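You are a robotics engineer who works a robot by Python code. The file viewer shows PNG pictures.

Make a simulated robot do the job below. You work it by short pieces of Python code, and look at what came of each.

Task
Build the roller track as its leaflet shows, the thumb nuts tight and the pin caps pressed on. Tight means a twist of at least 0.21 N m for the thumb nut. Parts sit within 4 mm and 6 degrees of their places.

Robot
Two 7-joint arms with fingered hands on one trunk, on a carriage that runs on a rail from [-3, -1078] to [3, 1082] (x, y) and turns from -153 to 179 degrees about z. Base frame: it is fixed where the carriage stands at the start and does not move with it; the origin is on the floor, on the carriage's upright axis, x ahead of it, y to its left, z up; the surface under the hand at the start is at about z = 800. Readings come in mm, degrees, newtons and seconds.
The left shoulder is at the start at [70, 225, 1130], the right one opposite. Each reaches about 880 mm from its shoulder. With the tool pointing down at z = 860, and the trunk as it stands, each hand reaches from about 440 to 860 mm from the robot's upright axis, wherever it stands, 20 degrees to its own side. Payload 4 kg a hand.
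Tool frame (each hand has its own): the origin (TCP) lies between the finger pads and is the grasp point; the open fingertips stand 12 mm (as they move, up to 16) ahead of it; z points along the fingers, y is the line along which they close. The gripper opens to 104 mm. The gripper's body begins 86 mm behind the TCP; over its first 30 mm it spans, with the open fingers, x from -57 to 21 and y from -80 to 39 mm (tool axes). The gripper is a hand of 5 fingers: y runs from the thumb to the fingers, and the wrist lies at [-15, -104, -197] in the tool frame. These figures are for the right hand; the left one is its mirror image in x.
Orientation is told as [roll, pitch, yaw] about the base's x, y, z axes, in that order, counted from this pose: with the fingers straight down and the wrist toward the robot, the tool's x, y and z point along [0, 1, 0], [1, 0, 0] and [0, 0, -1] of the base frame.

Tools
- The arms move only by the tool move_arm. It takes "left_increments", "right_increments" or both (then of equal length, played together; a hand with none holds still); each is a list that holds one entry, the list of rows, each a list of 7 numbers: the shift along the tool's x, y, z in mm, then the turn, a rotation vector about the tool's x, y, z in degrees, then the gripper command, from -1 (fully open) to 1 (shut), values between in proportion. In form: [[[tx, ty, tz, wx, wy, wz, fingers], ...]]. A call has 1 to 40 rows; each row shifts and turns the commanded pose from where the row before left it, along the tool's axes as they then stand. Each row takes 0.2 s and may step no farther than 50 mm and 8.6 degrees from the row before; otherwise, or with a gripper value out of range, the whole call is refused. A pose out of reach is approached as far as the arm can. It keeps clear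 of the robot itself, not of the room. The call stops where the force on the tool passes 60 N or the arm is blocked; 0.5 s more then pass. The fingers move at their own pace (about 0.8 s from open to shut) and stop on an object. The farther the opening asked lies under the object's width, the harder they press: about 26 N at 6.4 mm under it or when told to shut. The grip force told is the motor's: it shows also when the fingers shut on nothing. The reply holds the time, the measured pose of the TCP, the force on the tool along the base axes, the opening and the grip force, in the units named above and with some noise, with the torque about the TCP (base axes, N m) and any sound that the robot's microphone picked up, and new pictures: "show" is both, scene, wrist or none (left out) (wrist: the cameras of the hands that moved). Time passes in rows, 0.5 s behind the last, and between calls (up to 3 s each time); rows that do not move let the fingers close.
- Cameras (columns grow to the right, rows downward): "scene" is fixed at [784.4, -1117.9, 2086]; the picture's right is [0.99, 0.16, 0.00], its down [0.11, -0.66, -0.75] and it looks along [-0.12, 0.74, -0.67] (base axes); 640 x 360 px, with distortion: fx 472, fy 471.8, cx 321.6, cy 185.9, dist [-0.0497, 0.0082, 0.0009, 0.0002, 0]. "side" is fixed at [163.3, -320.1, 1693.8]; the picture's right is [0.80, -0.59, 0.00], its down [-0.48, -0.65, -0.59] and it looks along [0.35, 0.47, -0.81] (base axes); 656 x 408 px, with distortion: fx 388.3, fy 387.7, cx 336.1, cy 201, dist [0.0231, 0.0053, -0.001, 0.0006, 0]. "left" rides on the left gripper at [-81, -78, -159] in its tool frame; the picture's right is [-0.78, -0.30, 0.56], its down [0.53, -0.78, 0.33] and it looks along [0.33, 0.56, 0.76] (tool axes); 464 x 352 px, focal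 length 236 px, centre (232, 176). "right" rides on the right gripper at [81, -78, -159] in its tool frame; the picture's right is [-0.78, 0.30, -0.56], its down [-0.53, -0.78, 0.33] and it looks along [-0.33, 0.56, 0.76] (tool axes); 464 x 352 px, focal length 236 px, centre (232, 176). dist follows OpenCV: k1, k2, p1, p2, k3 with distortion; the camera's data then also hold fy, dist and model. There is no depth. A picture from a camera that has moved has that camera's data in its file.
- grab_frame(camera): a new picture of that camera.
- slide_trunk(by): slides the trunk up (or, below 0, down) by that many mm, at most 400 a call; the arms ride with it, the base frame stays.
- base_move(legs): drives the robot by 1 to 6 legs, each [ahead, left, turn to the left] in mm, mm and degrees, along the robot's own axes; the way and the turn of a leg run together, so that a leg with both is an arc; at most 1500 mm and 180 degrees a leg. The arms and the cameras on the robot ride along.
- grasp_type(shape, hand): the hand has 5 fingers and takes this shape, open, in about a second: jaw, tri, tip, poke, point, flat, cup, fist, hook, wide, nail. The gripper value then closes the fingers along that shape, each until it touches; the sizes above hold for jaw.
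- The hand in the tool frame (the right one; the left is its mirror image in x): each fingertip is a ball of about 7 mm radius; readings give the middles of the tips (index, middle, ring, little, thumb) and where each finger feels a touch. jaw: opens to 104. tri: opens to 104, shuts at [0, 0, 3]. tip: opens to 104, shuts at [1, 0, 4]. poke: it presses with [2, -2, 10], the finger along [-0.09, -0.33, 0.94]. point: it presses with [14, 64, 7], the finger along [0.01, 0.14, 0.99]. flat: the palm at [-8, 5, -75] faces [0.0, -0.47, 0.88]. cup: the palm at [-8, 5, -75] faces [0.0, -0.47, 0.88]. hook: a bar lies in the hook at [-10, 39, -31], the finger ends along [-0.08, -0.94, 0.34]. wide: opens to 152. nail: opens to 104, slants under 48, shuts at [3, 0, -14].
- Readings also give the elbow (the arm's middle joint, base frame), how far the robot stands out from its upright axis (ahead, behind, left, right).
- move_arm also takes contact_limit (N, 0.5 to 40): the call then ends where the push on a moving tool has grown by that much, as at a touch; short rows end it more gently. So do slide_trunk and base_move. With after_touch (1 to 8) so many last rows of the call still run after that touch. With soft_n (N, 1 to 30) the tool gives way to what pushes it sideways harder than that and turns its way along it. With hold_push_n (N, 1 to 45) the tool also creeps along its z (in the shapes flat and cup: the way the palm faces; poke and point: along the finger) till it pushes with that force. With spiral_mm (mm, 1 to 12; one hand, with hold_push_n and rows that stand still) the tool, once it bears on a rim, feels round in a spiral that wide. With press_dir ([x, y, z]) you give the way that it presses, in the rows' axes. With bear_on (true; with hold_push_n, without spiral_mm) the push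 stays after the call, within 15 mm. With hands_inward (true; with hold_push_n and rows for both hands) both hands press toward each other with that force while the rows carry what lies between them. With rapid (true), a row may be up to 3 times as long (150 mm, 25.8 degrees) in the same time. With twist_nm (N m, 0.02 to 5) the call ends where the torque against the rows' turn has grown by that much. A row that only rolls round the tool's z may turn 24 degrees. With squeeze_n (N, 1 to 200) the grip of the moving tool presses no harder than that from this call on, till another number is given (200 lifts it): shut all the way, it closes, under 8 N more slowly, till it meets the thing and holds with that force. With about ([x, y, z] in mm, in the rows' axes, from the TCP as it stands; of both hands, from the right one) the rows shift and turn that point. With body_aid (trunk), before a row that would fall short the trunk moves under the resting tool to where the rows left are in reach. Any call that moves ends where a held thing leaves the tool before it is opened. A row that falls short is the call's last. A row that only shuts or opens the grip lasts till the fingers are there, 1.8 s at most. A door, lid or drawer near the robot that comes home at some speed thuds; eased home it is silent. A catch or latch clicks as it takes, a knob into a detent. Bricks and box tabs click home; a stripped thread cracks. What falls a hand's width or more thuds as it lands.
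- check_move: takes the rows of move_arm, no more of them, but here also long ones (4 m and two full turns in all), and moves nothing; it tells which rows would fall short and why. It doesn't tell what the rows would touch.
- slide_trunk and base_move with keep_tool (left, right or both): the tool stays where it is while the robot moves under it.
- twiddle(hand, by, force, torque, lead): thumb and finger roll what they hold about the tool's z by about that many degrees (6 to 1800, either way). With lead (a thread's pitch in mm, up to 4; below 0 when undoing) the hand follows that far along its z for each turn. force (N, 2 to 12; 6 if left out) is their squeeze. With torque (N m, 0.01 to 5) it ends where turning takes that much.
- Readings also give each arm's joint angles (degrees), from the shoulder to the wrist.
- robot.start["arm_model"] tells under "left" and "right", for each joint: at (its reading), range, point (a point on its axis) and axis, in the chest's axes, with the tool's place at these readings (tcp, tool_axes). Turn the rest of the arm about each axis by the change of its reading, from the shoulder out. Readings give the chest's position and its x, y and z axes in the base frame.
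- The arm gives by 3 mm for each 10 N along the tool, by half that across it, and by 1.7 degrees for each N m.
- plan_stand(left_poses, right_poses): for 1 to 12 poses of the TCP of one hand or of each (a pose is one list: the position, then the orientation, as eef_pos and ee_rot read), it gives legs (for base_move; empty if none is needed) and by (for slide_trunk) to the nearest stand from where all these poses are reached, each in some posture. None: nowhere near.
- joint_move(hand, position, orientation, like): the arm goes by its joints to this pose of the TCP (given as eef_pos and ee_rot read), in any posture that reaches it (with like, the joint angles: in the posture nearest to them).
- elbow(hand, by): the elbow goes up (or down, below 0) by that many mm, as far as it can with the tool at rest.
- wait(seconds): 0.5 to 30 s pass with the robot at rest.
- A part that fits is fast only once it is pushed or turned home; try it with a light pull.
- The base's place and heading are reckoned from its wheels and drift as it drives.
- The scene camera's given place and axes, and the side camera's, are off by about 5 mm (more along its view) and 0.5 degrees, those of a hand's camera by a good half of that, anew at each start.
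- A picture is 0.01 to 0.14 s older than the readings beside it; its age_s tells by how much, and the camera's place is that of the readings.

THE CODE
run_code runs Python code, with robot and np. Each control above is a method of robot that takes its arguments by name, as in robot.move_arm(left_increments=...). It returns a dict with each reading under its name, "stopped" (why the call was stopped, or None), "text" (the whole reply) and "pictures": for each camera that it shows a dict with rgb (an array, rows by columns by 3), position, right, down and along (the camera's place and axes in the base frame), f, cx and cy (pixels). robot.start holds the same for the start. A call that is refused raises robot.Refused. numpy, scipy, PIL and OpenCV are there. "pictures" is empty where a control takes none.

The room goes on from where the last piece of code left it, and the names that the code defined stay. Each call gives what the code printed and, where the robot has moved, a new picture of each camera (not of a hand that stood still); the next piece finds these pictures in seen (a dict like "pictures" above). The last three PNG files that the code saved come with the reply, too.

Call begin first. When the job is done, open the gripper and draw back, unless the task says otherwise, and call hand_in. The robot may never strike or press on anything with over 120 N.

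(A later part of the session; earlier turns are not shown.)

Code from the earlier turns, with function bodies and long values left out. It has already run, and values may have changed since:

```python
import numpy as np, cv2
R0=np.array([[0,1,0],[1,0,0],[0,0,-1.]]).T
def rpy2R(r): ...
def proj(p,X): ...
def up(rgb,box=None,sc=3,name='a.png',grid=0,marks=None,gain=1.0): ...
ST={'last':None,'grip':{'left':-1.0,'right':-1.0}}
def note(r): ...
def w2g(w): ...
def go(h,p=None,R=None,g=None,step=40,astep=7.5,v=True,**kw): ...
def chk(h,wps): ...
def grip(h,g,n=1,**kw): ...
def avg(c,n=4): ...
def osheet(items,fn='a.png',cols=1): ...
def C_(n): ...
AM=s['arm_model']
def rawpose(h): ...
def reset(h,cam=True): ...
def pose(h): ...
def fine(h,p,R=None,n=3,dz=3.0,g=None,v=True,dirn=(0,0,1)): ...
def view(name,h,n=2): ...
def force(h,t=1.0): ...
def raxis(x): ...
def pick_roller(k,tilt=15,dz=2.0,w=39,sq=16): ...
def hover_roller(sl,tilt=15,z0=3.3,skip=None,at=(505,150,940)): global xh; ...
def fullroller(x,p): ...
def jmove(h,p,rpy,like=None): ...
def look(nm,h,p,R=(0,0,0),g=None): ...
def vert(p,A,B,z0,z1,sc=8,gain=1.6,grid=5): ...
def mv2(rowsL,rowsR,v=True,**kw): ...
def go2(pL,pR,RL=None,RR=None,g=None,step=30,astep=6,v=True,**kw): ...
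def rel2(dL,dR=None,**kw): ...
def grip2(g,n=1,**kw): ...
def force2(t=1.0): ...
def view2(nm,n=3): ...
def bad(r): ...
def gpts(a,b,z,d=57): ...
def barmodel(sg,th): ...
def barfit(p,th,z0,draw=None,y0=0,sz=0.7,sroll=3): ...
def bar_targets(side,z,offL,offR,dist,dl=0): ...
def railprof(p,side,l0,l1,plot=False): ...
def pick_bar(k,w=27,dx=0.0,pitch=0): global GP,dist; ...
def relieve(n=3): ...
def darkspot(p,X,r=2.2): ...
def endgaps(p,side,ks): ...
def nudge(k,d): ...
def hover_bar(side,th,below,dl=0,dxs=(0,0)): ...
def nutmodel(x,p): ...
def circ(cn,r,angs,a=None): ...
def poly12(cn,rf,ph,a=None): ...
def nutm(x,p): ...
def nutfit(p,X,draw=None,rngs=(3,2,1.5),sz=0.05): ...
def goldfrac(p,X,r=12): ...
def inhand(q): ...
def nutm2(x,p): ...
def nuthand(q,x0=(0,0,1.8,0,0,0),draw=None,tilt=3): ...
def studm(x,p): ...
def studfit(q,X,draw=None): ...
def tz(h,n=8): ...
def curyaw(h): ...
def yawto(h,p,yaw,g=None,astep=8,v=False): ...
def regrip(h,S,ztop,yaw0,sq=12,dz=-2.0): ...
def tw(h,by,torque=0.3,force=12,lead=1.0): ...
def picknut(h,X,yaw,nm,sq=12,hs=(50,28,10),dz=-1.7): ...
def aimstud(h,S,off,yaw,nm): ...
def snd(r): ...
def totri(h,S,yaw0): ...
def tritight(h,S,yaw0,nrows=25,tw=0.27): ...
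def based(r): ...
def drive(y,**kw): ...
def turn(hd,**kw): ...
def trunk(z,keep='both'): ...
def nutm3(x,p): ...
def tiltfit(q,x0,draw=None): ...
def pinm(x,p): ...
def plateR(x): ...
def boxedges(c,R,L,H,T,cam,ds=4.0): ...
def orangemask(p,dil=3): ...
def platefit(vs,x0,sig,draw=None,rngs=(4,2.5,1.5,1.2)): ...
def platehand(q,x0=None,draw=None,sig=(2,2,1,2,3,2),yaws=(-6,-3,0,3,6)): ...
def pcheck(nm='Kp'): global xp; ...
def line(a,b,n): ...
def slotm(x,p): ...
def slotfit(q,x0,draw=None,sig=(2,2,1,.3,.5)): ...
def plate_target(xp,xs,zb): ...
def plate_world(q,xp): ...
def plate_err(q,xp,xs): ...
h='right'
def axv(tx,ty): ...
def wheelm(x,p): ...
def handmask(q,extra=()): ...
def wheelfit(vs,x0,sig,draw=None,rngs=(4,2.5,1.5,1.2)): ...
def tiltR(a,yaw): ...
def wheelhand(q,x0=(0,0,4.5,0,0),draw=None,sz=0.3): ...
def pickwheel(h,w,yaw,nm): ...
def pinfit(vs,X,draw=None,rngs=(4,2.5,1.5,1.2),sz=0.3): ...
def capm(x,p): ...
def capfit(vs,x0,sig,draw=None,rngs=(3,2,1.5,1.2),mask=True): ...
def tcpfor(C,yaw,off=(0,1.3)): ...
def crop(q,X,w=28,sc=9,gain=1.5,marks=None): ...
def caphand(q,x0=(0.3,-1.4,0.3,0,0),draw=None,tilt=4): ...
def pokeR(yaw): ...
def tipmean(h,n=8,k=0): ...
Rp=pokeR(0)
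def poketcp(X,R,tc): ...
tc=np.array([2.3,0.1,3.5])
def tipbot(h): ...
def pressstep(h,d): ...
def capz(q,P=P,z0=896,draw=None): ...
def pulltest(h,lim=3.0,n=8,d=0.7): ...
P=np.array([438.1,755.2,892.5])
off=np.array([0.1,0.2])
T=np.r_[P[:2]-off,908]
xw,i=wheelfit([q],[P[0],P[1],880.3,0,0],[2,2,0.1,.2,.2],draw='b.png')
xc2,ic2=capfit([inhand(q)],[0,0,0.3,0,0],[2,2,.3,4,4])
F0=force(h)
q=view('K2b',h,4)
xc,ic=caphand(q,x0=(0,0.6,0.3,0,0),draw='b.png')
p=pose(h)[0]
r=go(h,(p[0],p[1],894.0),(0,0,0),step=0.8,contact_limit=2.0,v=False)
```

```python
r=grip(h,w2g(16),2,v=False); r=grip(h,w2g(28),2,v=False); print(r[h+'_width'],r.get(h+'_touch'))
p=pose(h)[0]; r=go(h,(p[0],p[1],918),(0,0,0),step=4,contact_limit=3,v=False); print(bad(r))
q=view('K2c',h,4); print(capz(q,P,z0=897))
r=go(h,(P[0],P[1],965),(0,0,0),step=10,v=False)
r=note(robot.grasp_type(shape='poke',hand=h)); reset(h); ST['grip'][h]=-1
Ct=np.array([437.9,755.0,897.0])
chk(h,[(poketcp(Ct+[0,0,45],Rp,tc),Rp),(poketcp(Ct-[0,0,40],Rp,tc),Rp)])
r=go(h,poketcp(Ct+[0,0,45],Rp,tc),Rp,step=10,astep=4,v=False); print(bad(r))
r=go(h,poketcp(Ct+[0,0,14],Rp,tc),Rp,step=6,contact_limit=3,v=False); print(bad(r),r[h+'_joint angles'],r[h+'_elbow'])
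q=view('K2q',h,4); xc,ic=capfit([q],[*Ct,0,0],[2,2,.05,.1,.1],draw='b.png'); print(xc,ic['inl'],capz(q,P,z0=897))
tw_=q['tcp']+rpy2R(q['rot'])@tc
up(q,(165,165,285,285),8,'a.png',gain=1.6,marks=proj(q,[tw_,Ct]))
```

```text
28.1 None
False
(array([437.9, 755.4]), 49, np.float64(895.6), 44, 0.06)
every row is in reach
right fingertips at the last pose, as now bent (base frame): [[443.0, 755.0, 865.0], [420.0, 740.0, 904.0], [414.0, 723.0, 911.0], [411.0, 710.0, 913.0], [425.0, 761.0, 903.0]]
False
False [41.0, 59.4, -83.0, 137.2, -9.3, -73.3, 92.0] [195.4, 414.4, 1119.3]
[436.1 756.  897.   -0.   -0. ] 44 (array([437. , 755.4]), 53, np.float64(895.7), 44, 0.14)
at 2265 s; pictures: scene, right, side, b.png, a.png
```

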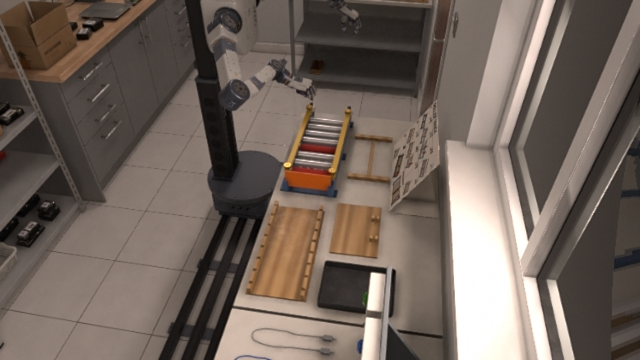

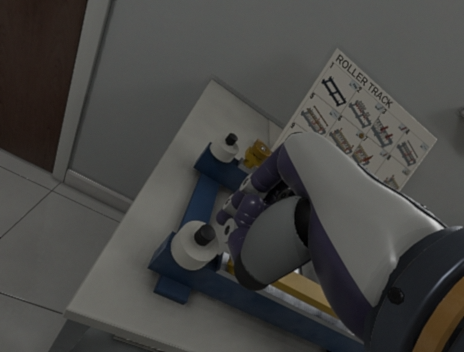

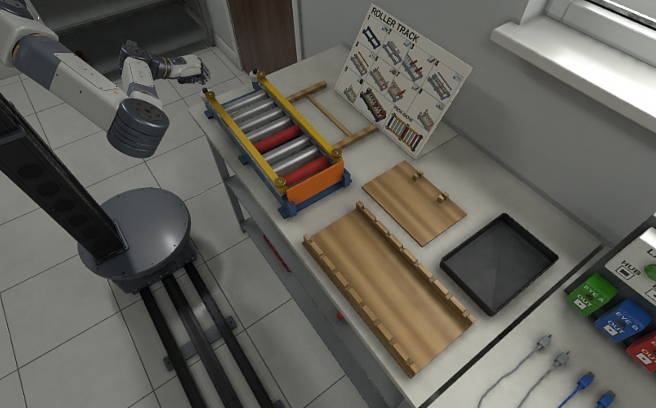

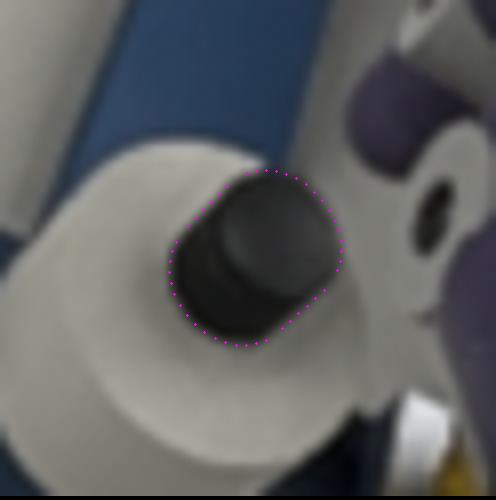

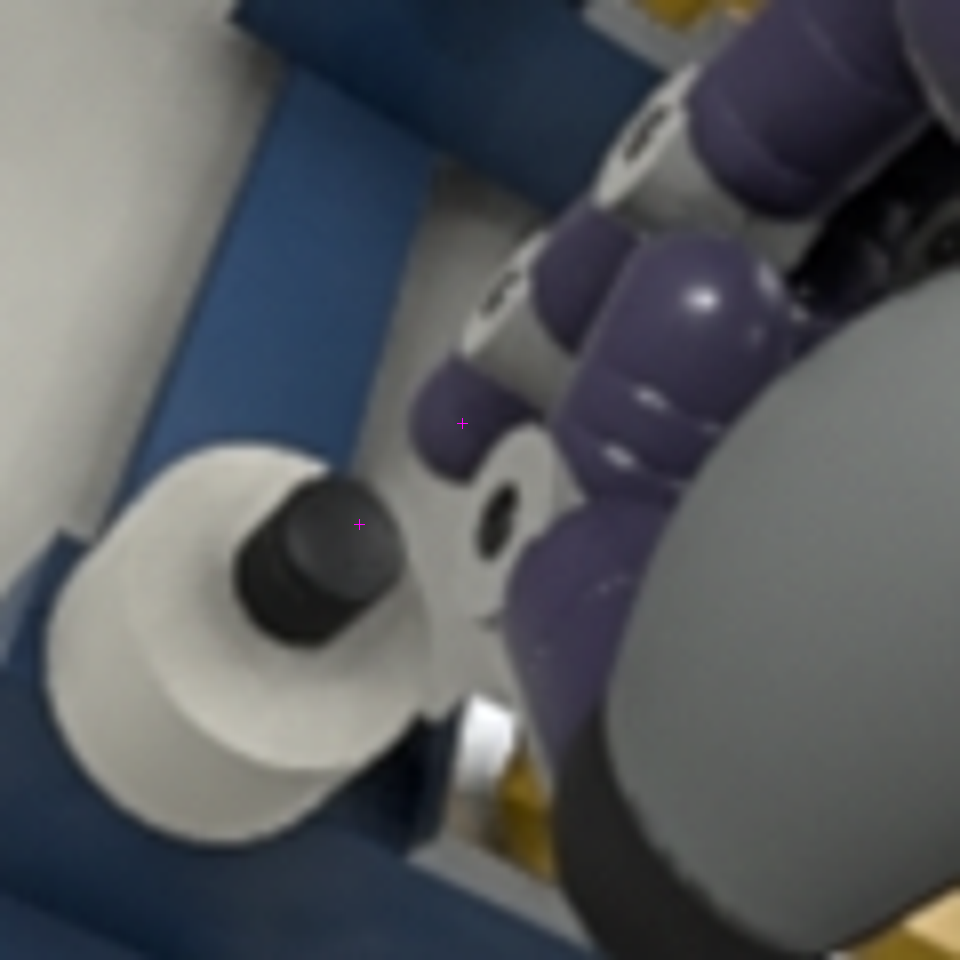

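```python
print(AM[h]['range'])
Ct=np.array([436.8,755.5,896.0])
r=fine(h,poketcp(Ct+[0,0,4],Rp,tc),Rp)
F0=force(h)
r=go(h,poketcp(Ct-[0,0,3],Rp,tc),Rp,step=0.8,contact_limit=2.0,v=False); print(bool(r['stopped']),tipbot(h),force(h)-F0,r.get(h+'_touch'),snd(r))
tot=0
for k in range(24):
    r,F=pressstep(h,1.5); tot+=1.5
    if F[2]>31 or r['stopped'] or np.linalg.norm(F[:2])>9 or (r.get(h+'_touch') or [None])[0] is None: break
reset(h); print(tot,force(h,1.5)-F0)
q=view('K2r',h,3); up(q,(165,165,285,285),8,'a.png',gain=1.6)
```

```text
[[-66.0, 170.0], [-23.0, 147.0], [-147.0, 147.0], [2.0, 144.0], [-164.0, 164.0], [-115.0, 115.0], [-172.0, 172.0]]
fine right est [435.4 752.8 910.2] [5.49, -19.4, -0.99] F [0.2, 0.1, 0.5] w 0.0
True [437.  755.6 895. ] [-0.2  0.6  0.8] [[0.7, -2.2, 9.0], None, None, None, None] []
tip [437.3 753.3 895.1] F [-0.4  0.3  1.8] finger [1.8, -0.5, 3.4] touch [1.2, -0.1, 8.4] [] None
tip [436.9 753.4 894.6] F [-0.1  0.3  4.3] finger [2.3, 1.9, 2.7] touch [2.4, 1.9, 9.8] [] None
tip [438.3 755.  894.3] F [ 0.2 -0.5  6.2] finger [2.3, 0.6, 2.9] touch [1.9, 0.9, 8.9] [] None
tip [438.1 755.2 894.3] F [ 1.6 -0.1  9.6] finger [2.3, 0.6, 2.9] touch [1.9, 2.1, 9.2] [] None
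tip [438.6 754.3 894.9] F [ 1.1 -1.7 11.4] finger [1.3, -0.2, 3.1] touch [2.2, -0.2, 8.8] [] None
tip [438.6 754.3 894.8] F [ 1.  -1.  13.6] finger [1.3, -0.2, 3.1] touch [2.4, 1.5, 8.2] [] None
tip [437.3 753.9 893.6] F [ 0.3 -0.5 16.8] finger [2.3, 1.0, 3.6] touch [2.2, 2.5, 9.4] [] None
tip [437.2 754.1 893.6] F [ 0.  -1.1 18.3] finger [1.5, 2.1, 5.0] touch [2.1, 2.7, 10.0] [] None
tip [439.4 755.1 893.4] F [ 0.4 -2.3 20.6] finger [1.9, 1.1, 3.4] touch [2.2, 1.1, 8.1] [] None
tip [439.5 755.1 893.6] F [ 2.4 -3.2 23.7] finger [2.6, 2.7, 2.8] touch [2.2, 1.7, 9.1] [] None
tip [439.3 755.2 893.2] F [ 2.5 -3.3 27. ] finger [2.2, 1.0, 3.1] touch [1.7, 1.0, 8.6] [] None
tip [440.  756.2 893.6] F [ 3.9 -3.7 27. ] finger [2.4, -0.8, 3.5] touch [2.2, 0.9, 7.8] [] None
tip [440.4 756.2 893.5] F [ 2.9 -3.4 29.8] finger [1.7, -0.8, 1.9] touch [1.8, -0.5, 7.3] [] None
tip [438.2 756.2 892.3] F [ 2.5 -4.2 32.4] finger [2.1, 1.1, 3.5] touch [1.5, 0.4, 7.0] [] None
21.0 [-1.  -4.8 32.6]
at 2287 s; pictures: scene, right, left, side, a.png
```

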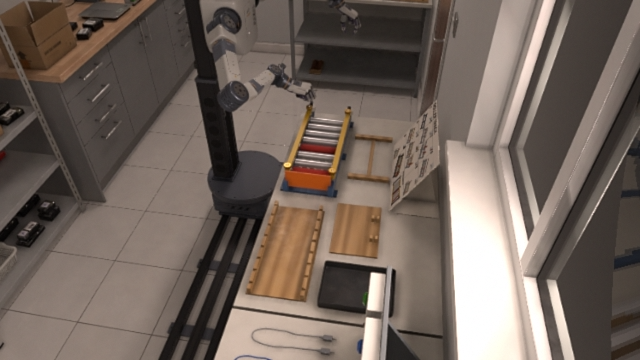

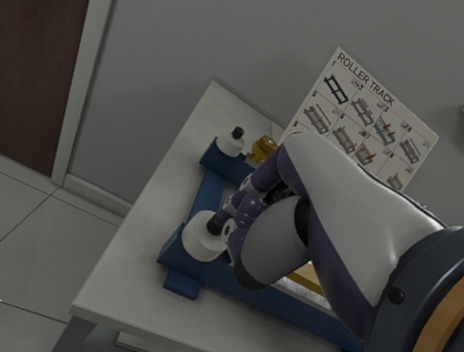

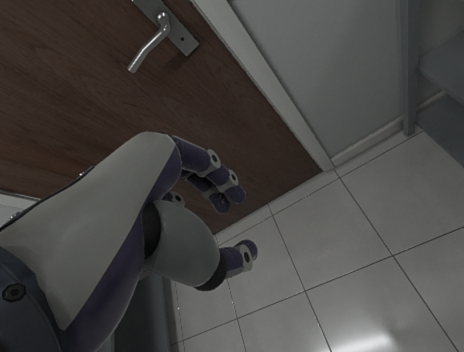

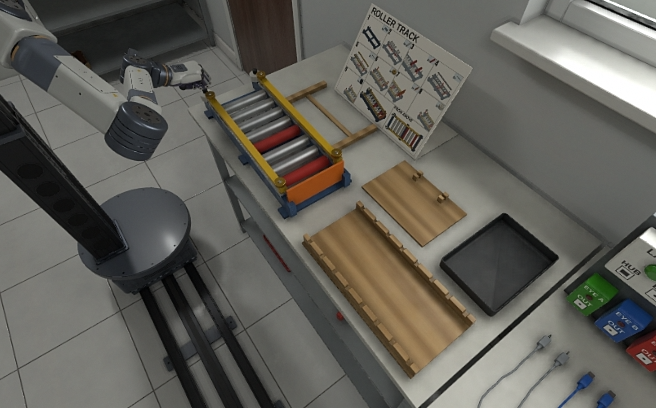

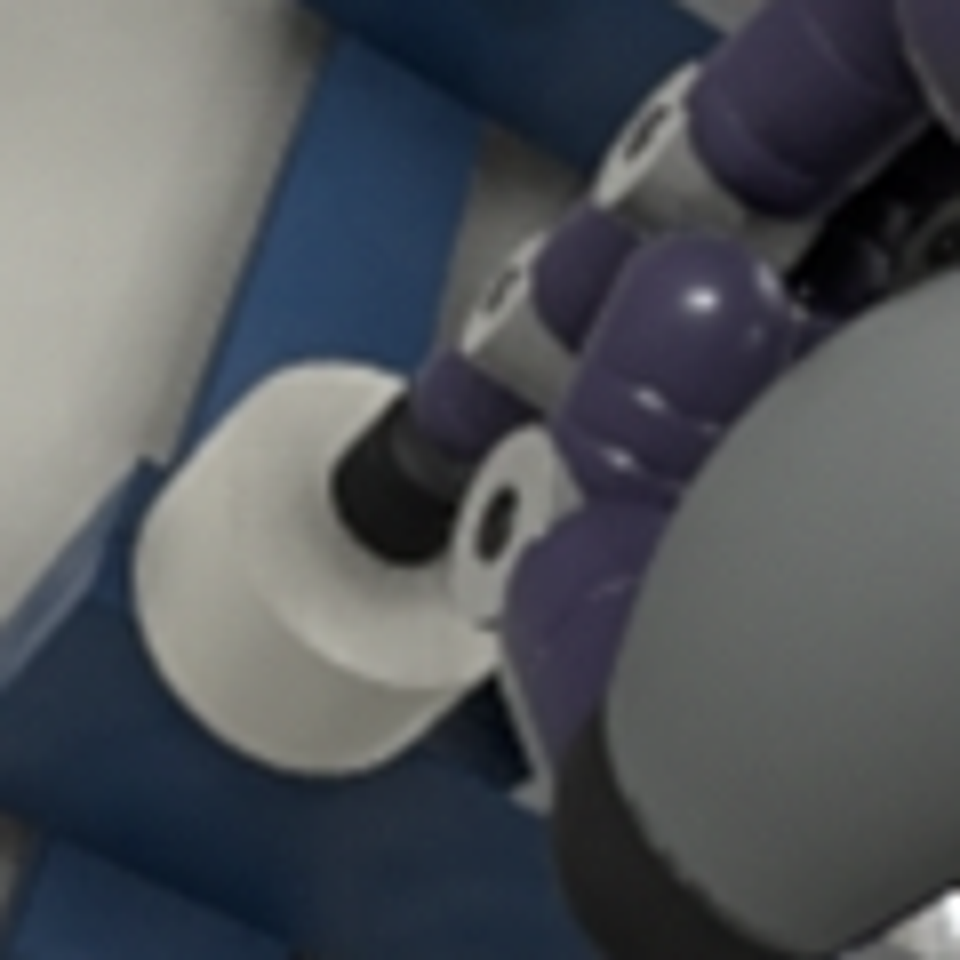

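```python
v=Rp.T@np.array([0,0,4.0])
r=note(robot.move_arm(**{h+'_increments':[[[*map(float,v),0,0,0,-1]]*10]})); reset(h); print(tipbot(h),r[h+'_force'],snd(r))
r=go(h,(P[0],P[1],965),(0,0,0),step=10,astep=4,v=False); print(bad(r))
r=note(robot.grasp_type(shape='tri',hand=h)); reset(h); ST['grip'][h]=-1
grip(h,w2g(28),2,v=False)
r=go(h,(P[0],P[1],915),(0,0,0),step=8,contact_limit=3,v=False)
q=view('K2u',h,4); res=capz(q,P,z0=896); print(res)
c=res[0]
r=go(h,(c[0]-0.3,c[1]+0.8,895.5),(0,0,0),step=3,contact_limit=3,v=False); print(bad(r))
q=view('K2v',h,4); print(capfit([inhand(q)],[0.5,-0.8,0.5,0,0],[2,2,0.3,.1,.1])[0])
F0=force(h)
r=grip(h,w2g(20),1,v=False); r=grip(h,1,2,squeeze_n=8); print(force(h)-F0)
q=view('K2w',h,4)
tot,F=pulltest(h)
for k in range(5):
    F=force(h,1.5)-F0; print('F',F)
    if np.linalg.norm(F[:2])<0.7: break
    d=np.clip(0.3*F[:2],-0.6,0.6)
    note(robot.move_arm(**{h+'_increments':[[[float(d[1]),float(d[0]),0,0,0,0,1]]]}))
F=force(h,3)-F0; print('end',F,rawpose(h)[0],tot)
reset(h); q=view('K2y',h,4)
osheet([up(qq,(185,185,255,255),9,None,gain=1.6) for qq in (C_('K2w'),q)],'a.png',2)
```

```text
[437.2 755.8 914.7] [0.6, 0.2, 0.0] []
False
(array([438.6, 755.6]), 51, np.float64(895.0), 44, 0.1)
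False
[-0.8 -0.3  0.5 -0.  -0. ]
t=2302.9 right pos=[438.2, 756.0, 896.9] rot=[0.0, 0.1, 0.0] F=[0.6, 0.3, 0.7] T=[-0.05, 0.01, -0.02] w=8.6 gf=5.7 stop=None est [438.2 756.3 896. ] left_mean force: [-0.09, 0.16, 0.23] | right_mean force: [0.3, -0.03, 0.23] | right_touch: [[6.2, 4.6, 4.0], [-5.2, 6.3, 4.0], -, -, [-0.2, -7.5, 2.5]]
[ 0.6 -0.1  0.1]
0.7 [438.3 756.2 897.4] [-0.7  0.6 -1.2] 7.7 []
1.4 [437.8 756.  897.6] [ 0.8  0.  -1.7] 6.4 []
2.1 [438.1 756.3 897.2] [-0.6  0.3 -3.5] 6.2 []
F [ 0.3  0.5 -3.7]
end [ 0.   0.7 -3.8] [438.1 756.3 897.3] 2.0999999999999996
at 2313 s; pictures: scene, right, left, side, a.png
```

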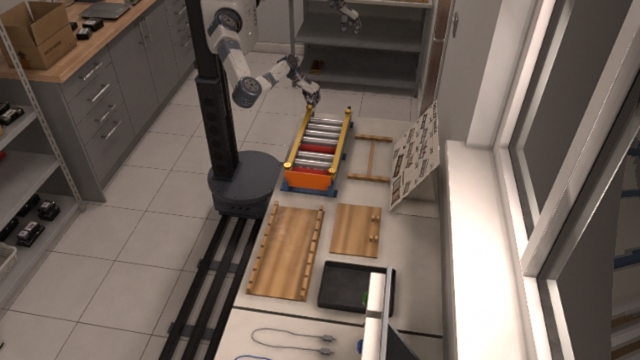

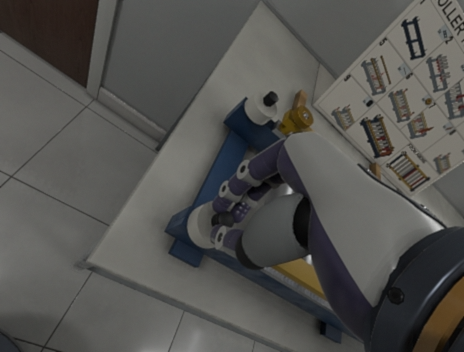

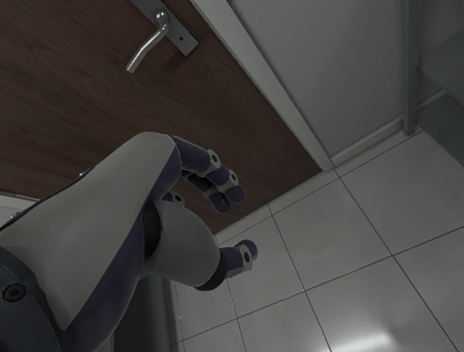

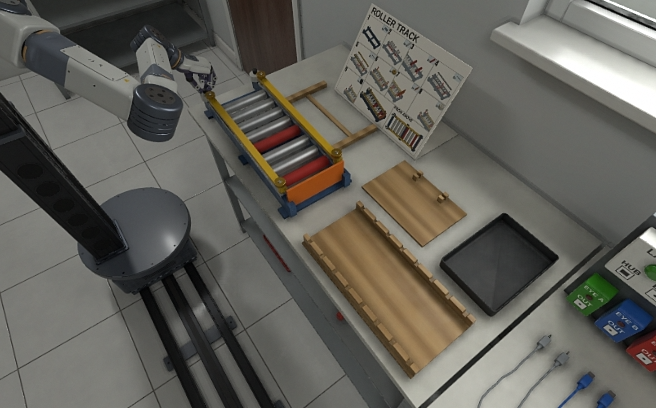

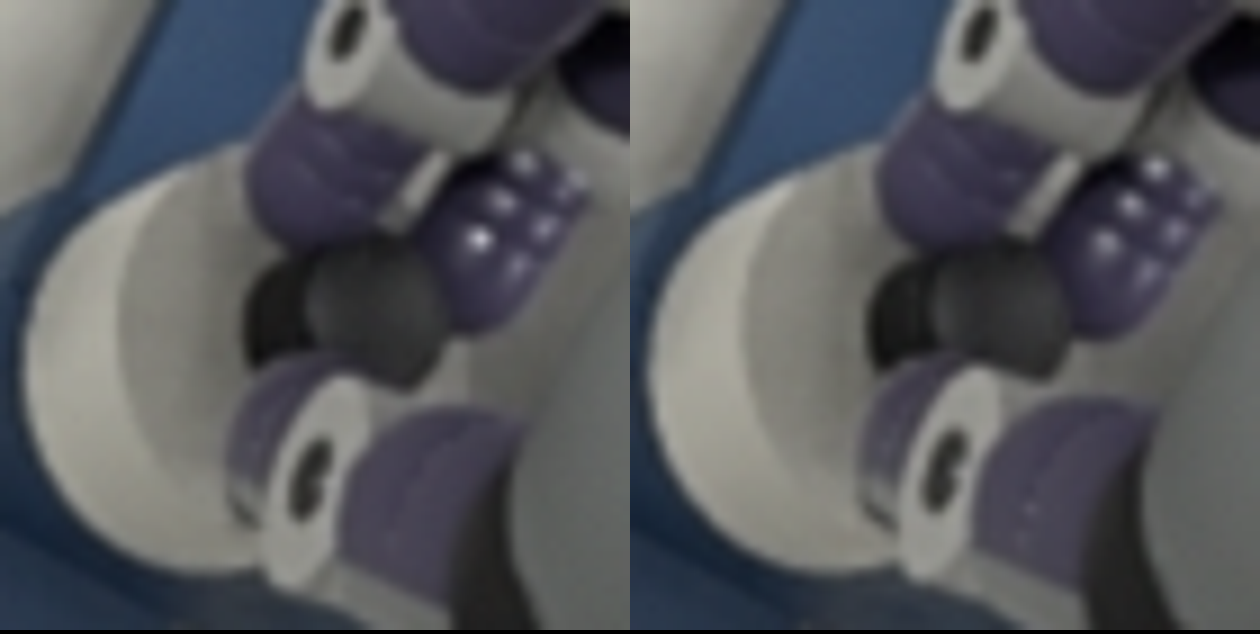

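```python
note(robot.move_arm(**{h+'_increments':[[[0,0,1.0,0,0,0,1]]*2]})); reset(h); print(force(h)-F0)
r=grip(h,w2g(16),2,v=False); r=grip(h,w2g(28),2,v=False); print(r[h+'_width'],r.get(h+'_touch'))
p=pose(h)[0]; r=go(h,(p[0],p[1],918),(0,0,0),step=4,contact_limit=3,v=False); print(bad(r))
q=view('K2z',h,4); print(capz(q,P,z0=896))
r=go(h,(p[0],p[1],1020),(0,0,0),step=25,v=False)
r=go(h,(560,640,1020),(0,0,0),step=30,v=False)
qa=view('FA',h,4); up(qa,None,2.5,'a.png',gain=1.3)
r=go(h,(570,520,1020),(0,0,0),step=30,v=False); print(bad(r))
qb=view('FB',h,4); up(qb,None,2.5,'b.png',gain=1.3)
```

```text
[ 0.5  0.7 -0. ]
24.5 None
False
(array([437.7, 755.9]), 50, np.float64(895.3), 44, 0.13)
False
at 2325 s; pictures: scene, right, side, a.png, b.png
```

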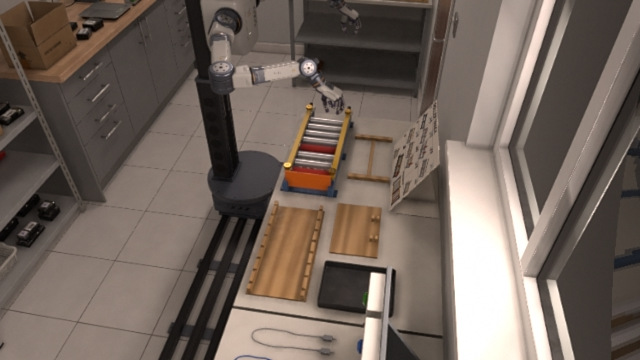

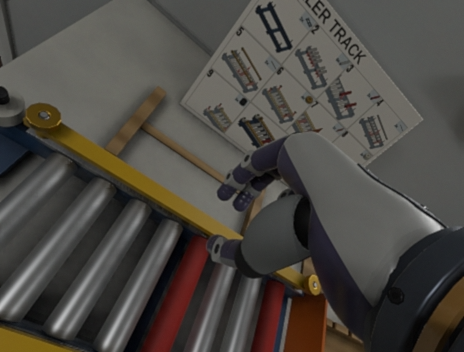

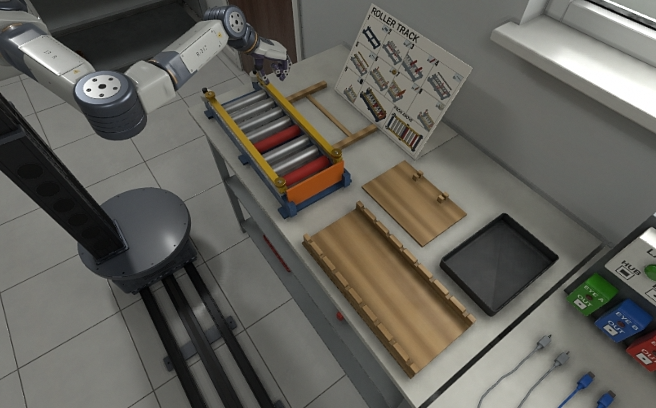

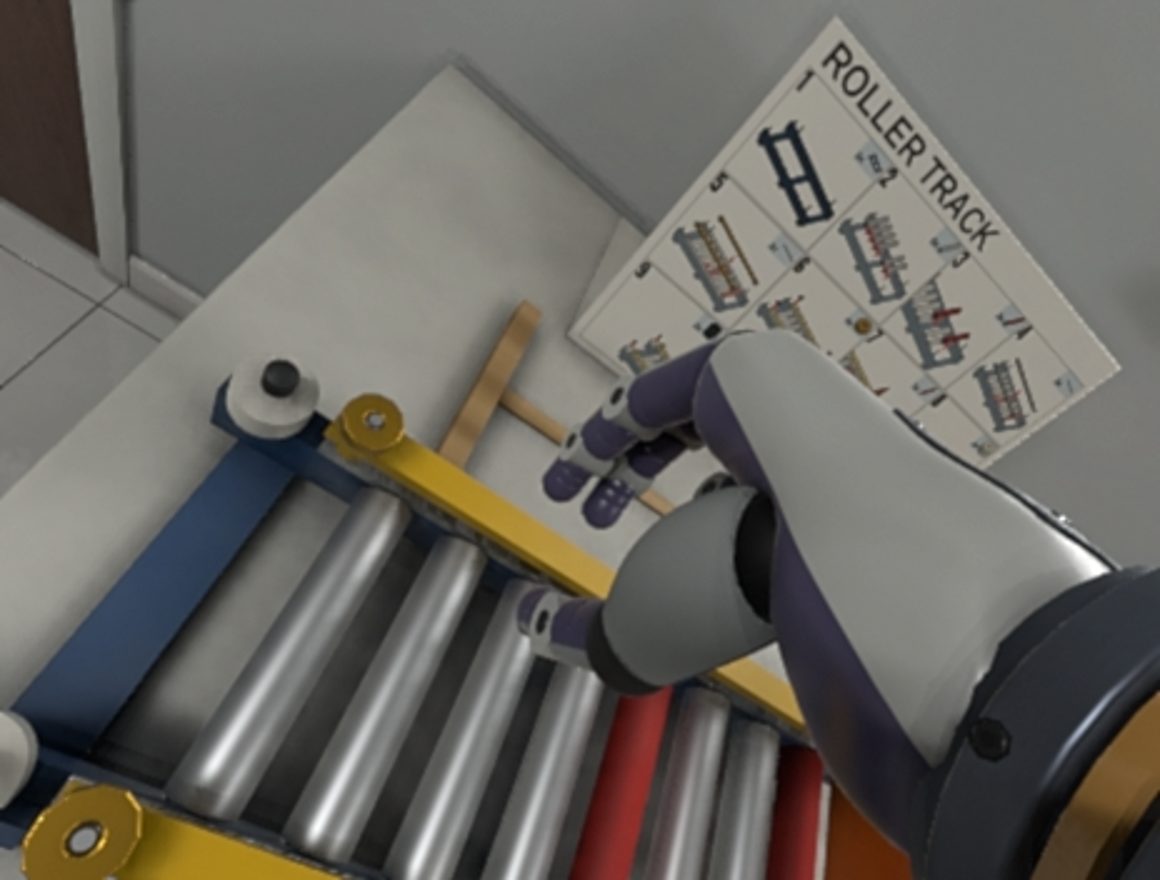

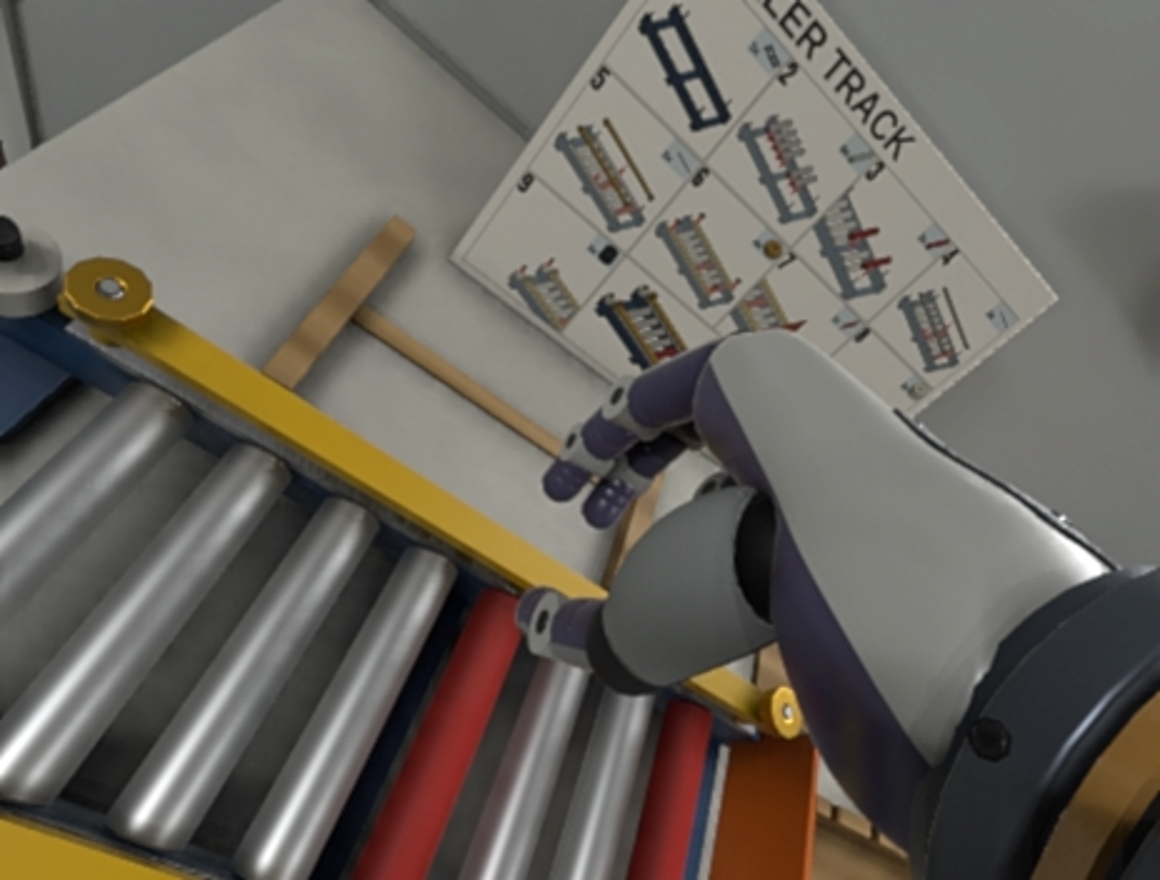

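```python
r=go(h,(560,625,1030),(0,0,0),step=30,v=False)
r=trunk(1200); r=drive(520)
r=go(h,(560,250,1030),(0,0,0),step=30,v=False); print(bad(r))
qc=view('FC',h,4); up(qc,None,2.5,'a.png',gain=1.3)
ql=view('FL','left',4)
chk(h,[((700,200,1000),(0,0,0))])
r=go(h,(700,170,1000),(0,0,0),step=25,v=False); print(bad(r))
qd=view('FD',h,6); up(qd,None,2.5,'b.png',gain=1.3)
```

```text
base [5.1, 921.2, -0.5] chest z 1207.7 None | L [ 559.1 1245.8 1042.5] [ 0.2 -0.2  0.5] | R [ 560.5  625.5 1029.6] [-0.5 -0.2  0.1] []
base [0.7, 522.8, -0.3] chest z 1206.0 None | L [ 558.8  847.9 1042.4] [ 0.2 -0.1  0.3] | R [ 559.6  227.6 1030.3] [-0.5 -0.2 -0.2] []
False
every row is in reach
right fingertips at the last pose, as now bent (base frame): [[721.0, 209.0, 996.0], [721.0, 191.0, 996.0], [693.0, 175.0, 1055.0], [691.0, 163.0, 1062.0], [678.0, 200.0, 997.0]]
False
at 2335 s; pictures: scene, right, left, side, a.png, b.png
```

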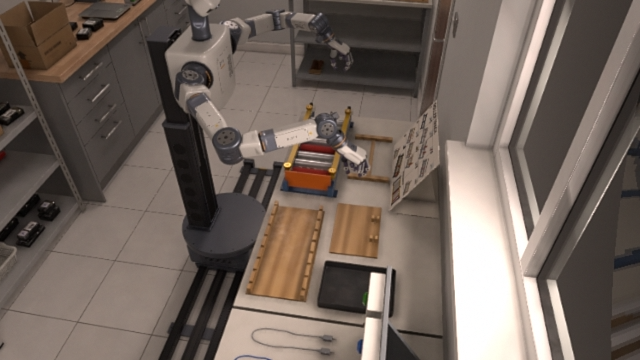

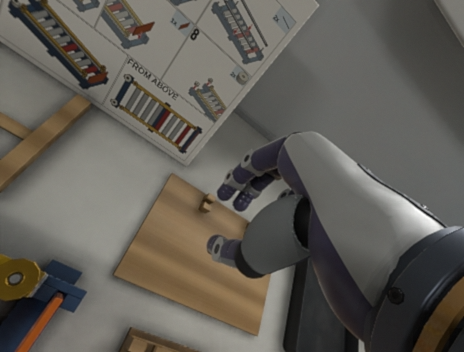

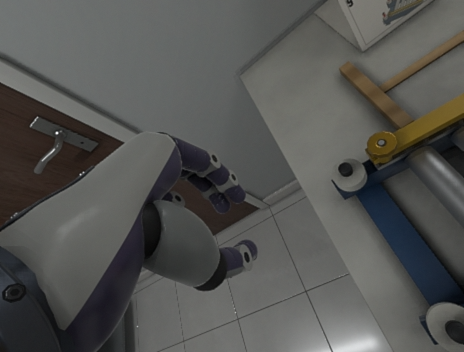

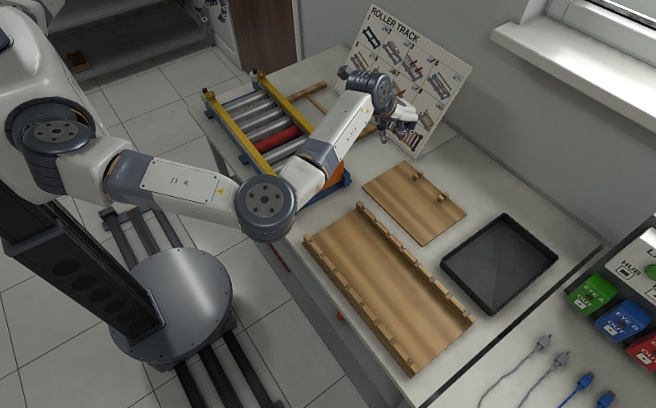

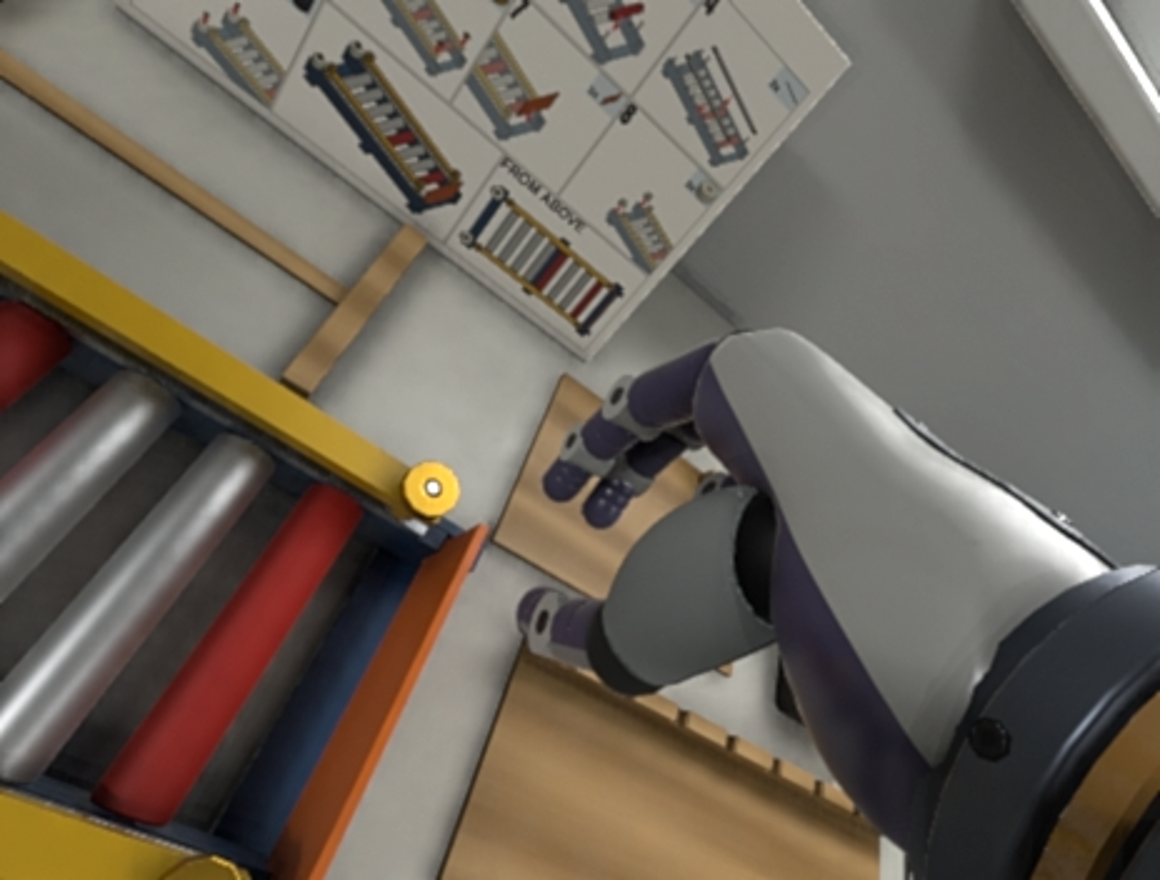

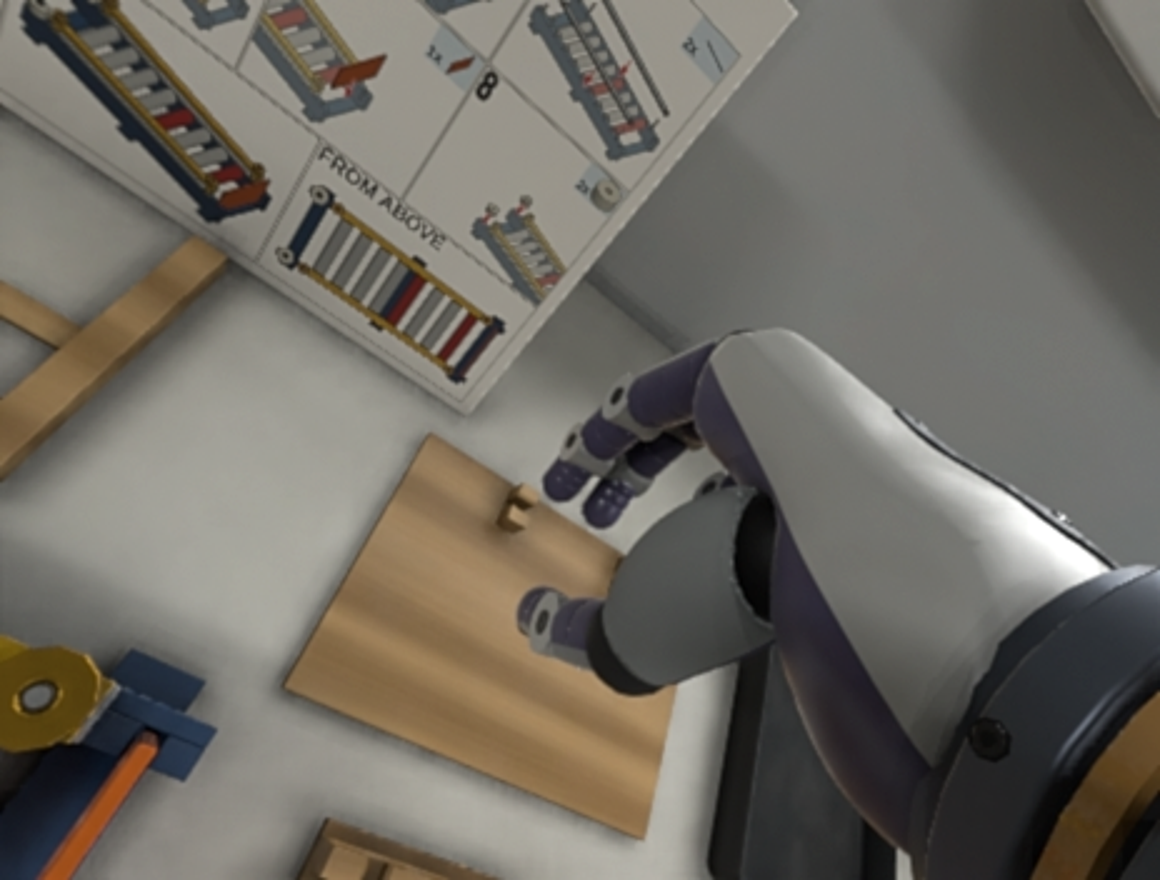

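```python
print('plate',platefit([qc],[515.4,242,905,88.8,0,0],[3,3,2,2,2,2])[0])
for S in[(607.3,275)]: print('nut',nutfit(qc,[*S,907.6])[0])
r=go(h,(520,200,1060),(0,0,0),step=25,v=False); print(bad(r))
r=go('left',(520,850,1060),(0,0,0),step=25,v=False); print(bad(r))
for hh in('left','right'): r=grip(hh,-1,5,v=False); print(hh,r[hh+'_width'])
r=turn(75)
s=avg('side',4); c=avg('scene',4)
s0=robot.start['pictures'] if 'pictures' in robot.start else {}
print(list(s0.keys()))
osheet([up(s0['side'],(150,0,656,408),2,None),up(s,(150,0,656,408),2,None)],'a.png',2)
osheet([up(s0['scene'],(220,80,460,360),3.5,None),up(c,(220,80,460,360),3.5,None)],'b.png',2)
up(s,(180,50,380,230),6,'c.png',gain=1.2)
```

```text
plate [515.6 241.8 904.9  89.2  -0.3  -0.2]
nut [607.8 275.1 907.6   1.4  14.1]
False
False
left 96.9
right 98.4
base [2.8, 528.1, 75.4] chest z 1208.8 None | L [-185.5 1109.6 1059.6] [ 0.1 -0.1 76.4] | R [ 442.3  949.3 1057.2] [-0.1 -0.1 75.9] []
['scene', 'right', 'left', 'side']
at 2352 s; pictures: scene, right, left, side, b.png, c.png
```

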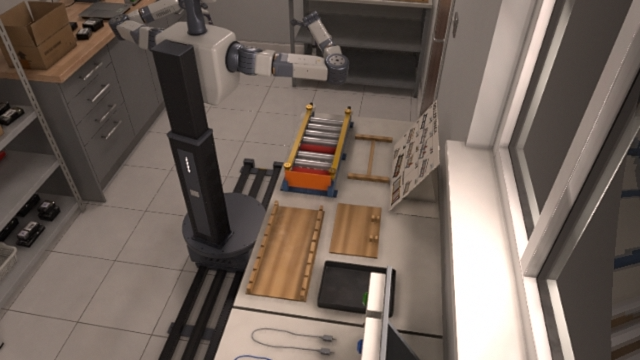

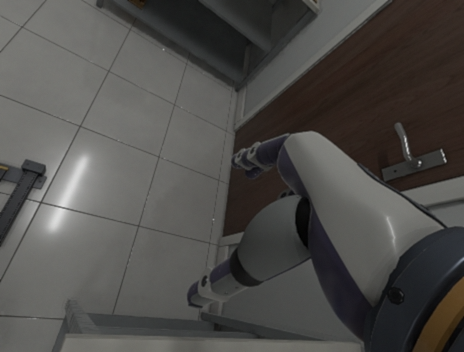

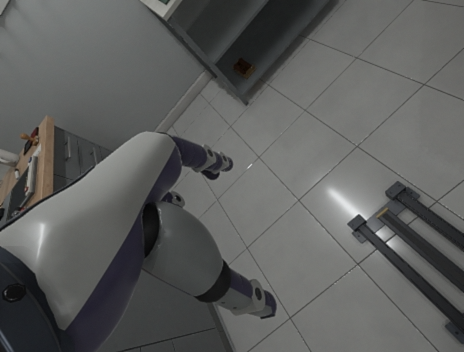

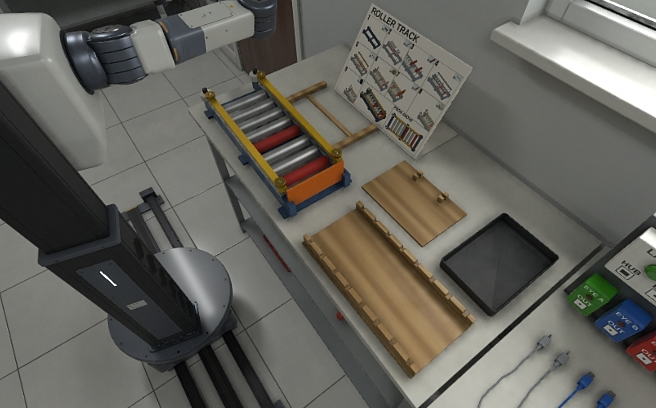

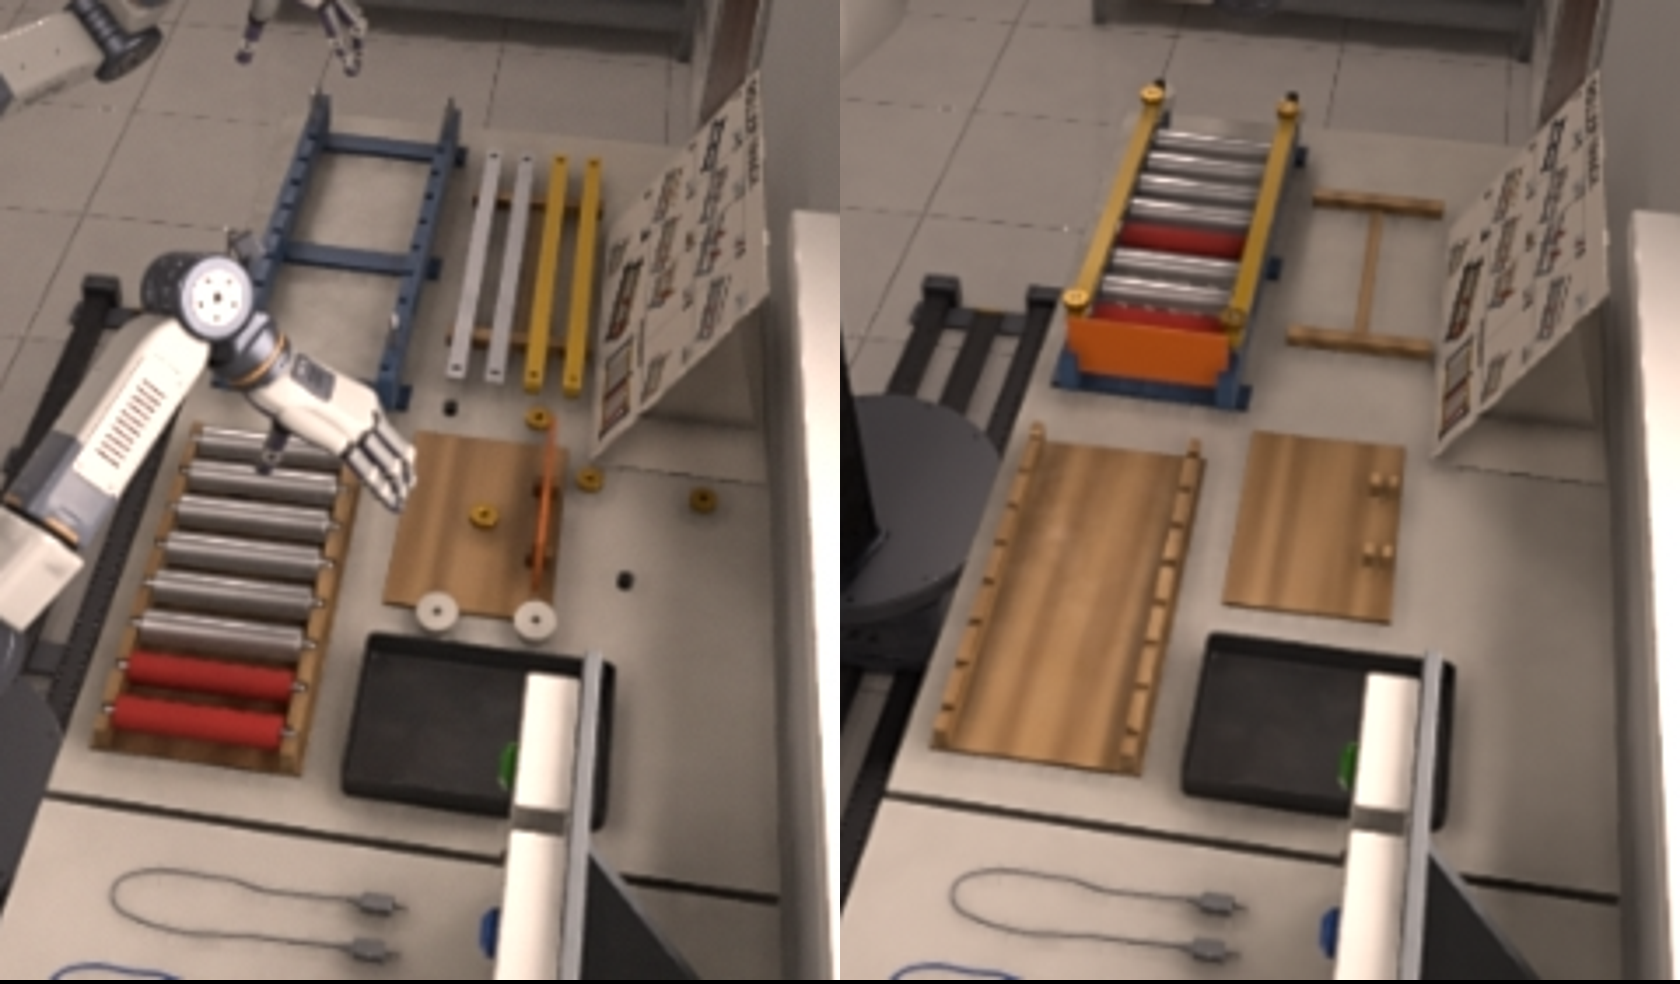

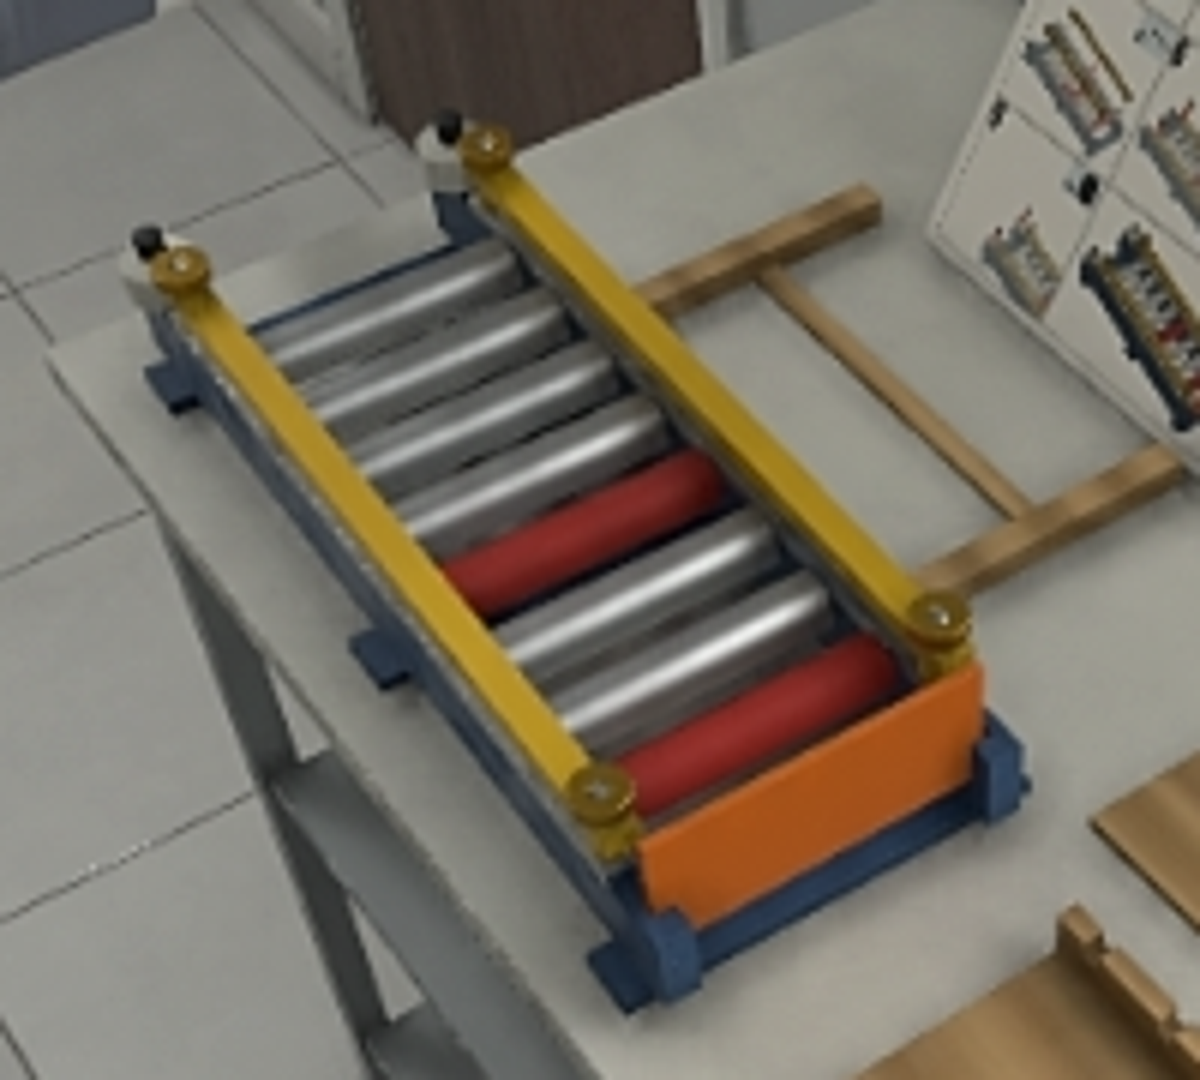

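Request:
hand_in()

```text
Handed in.
```

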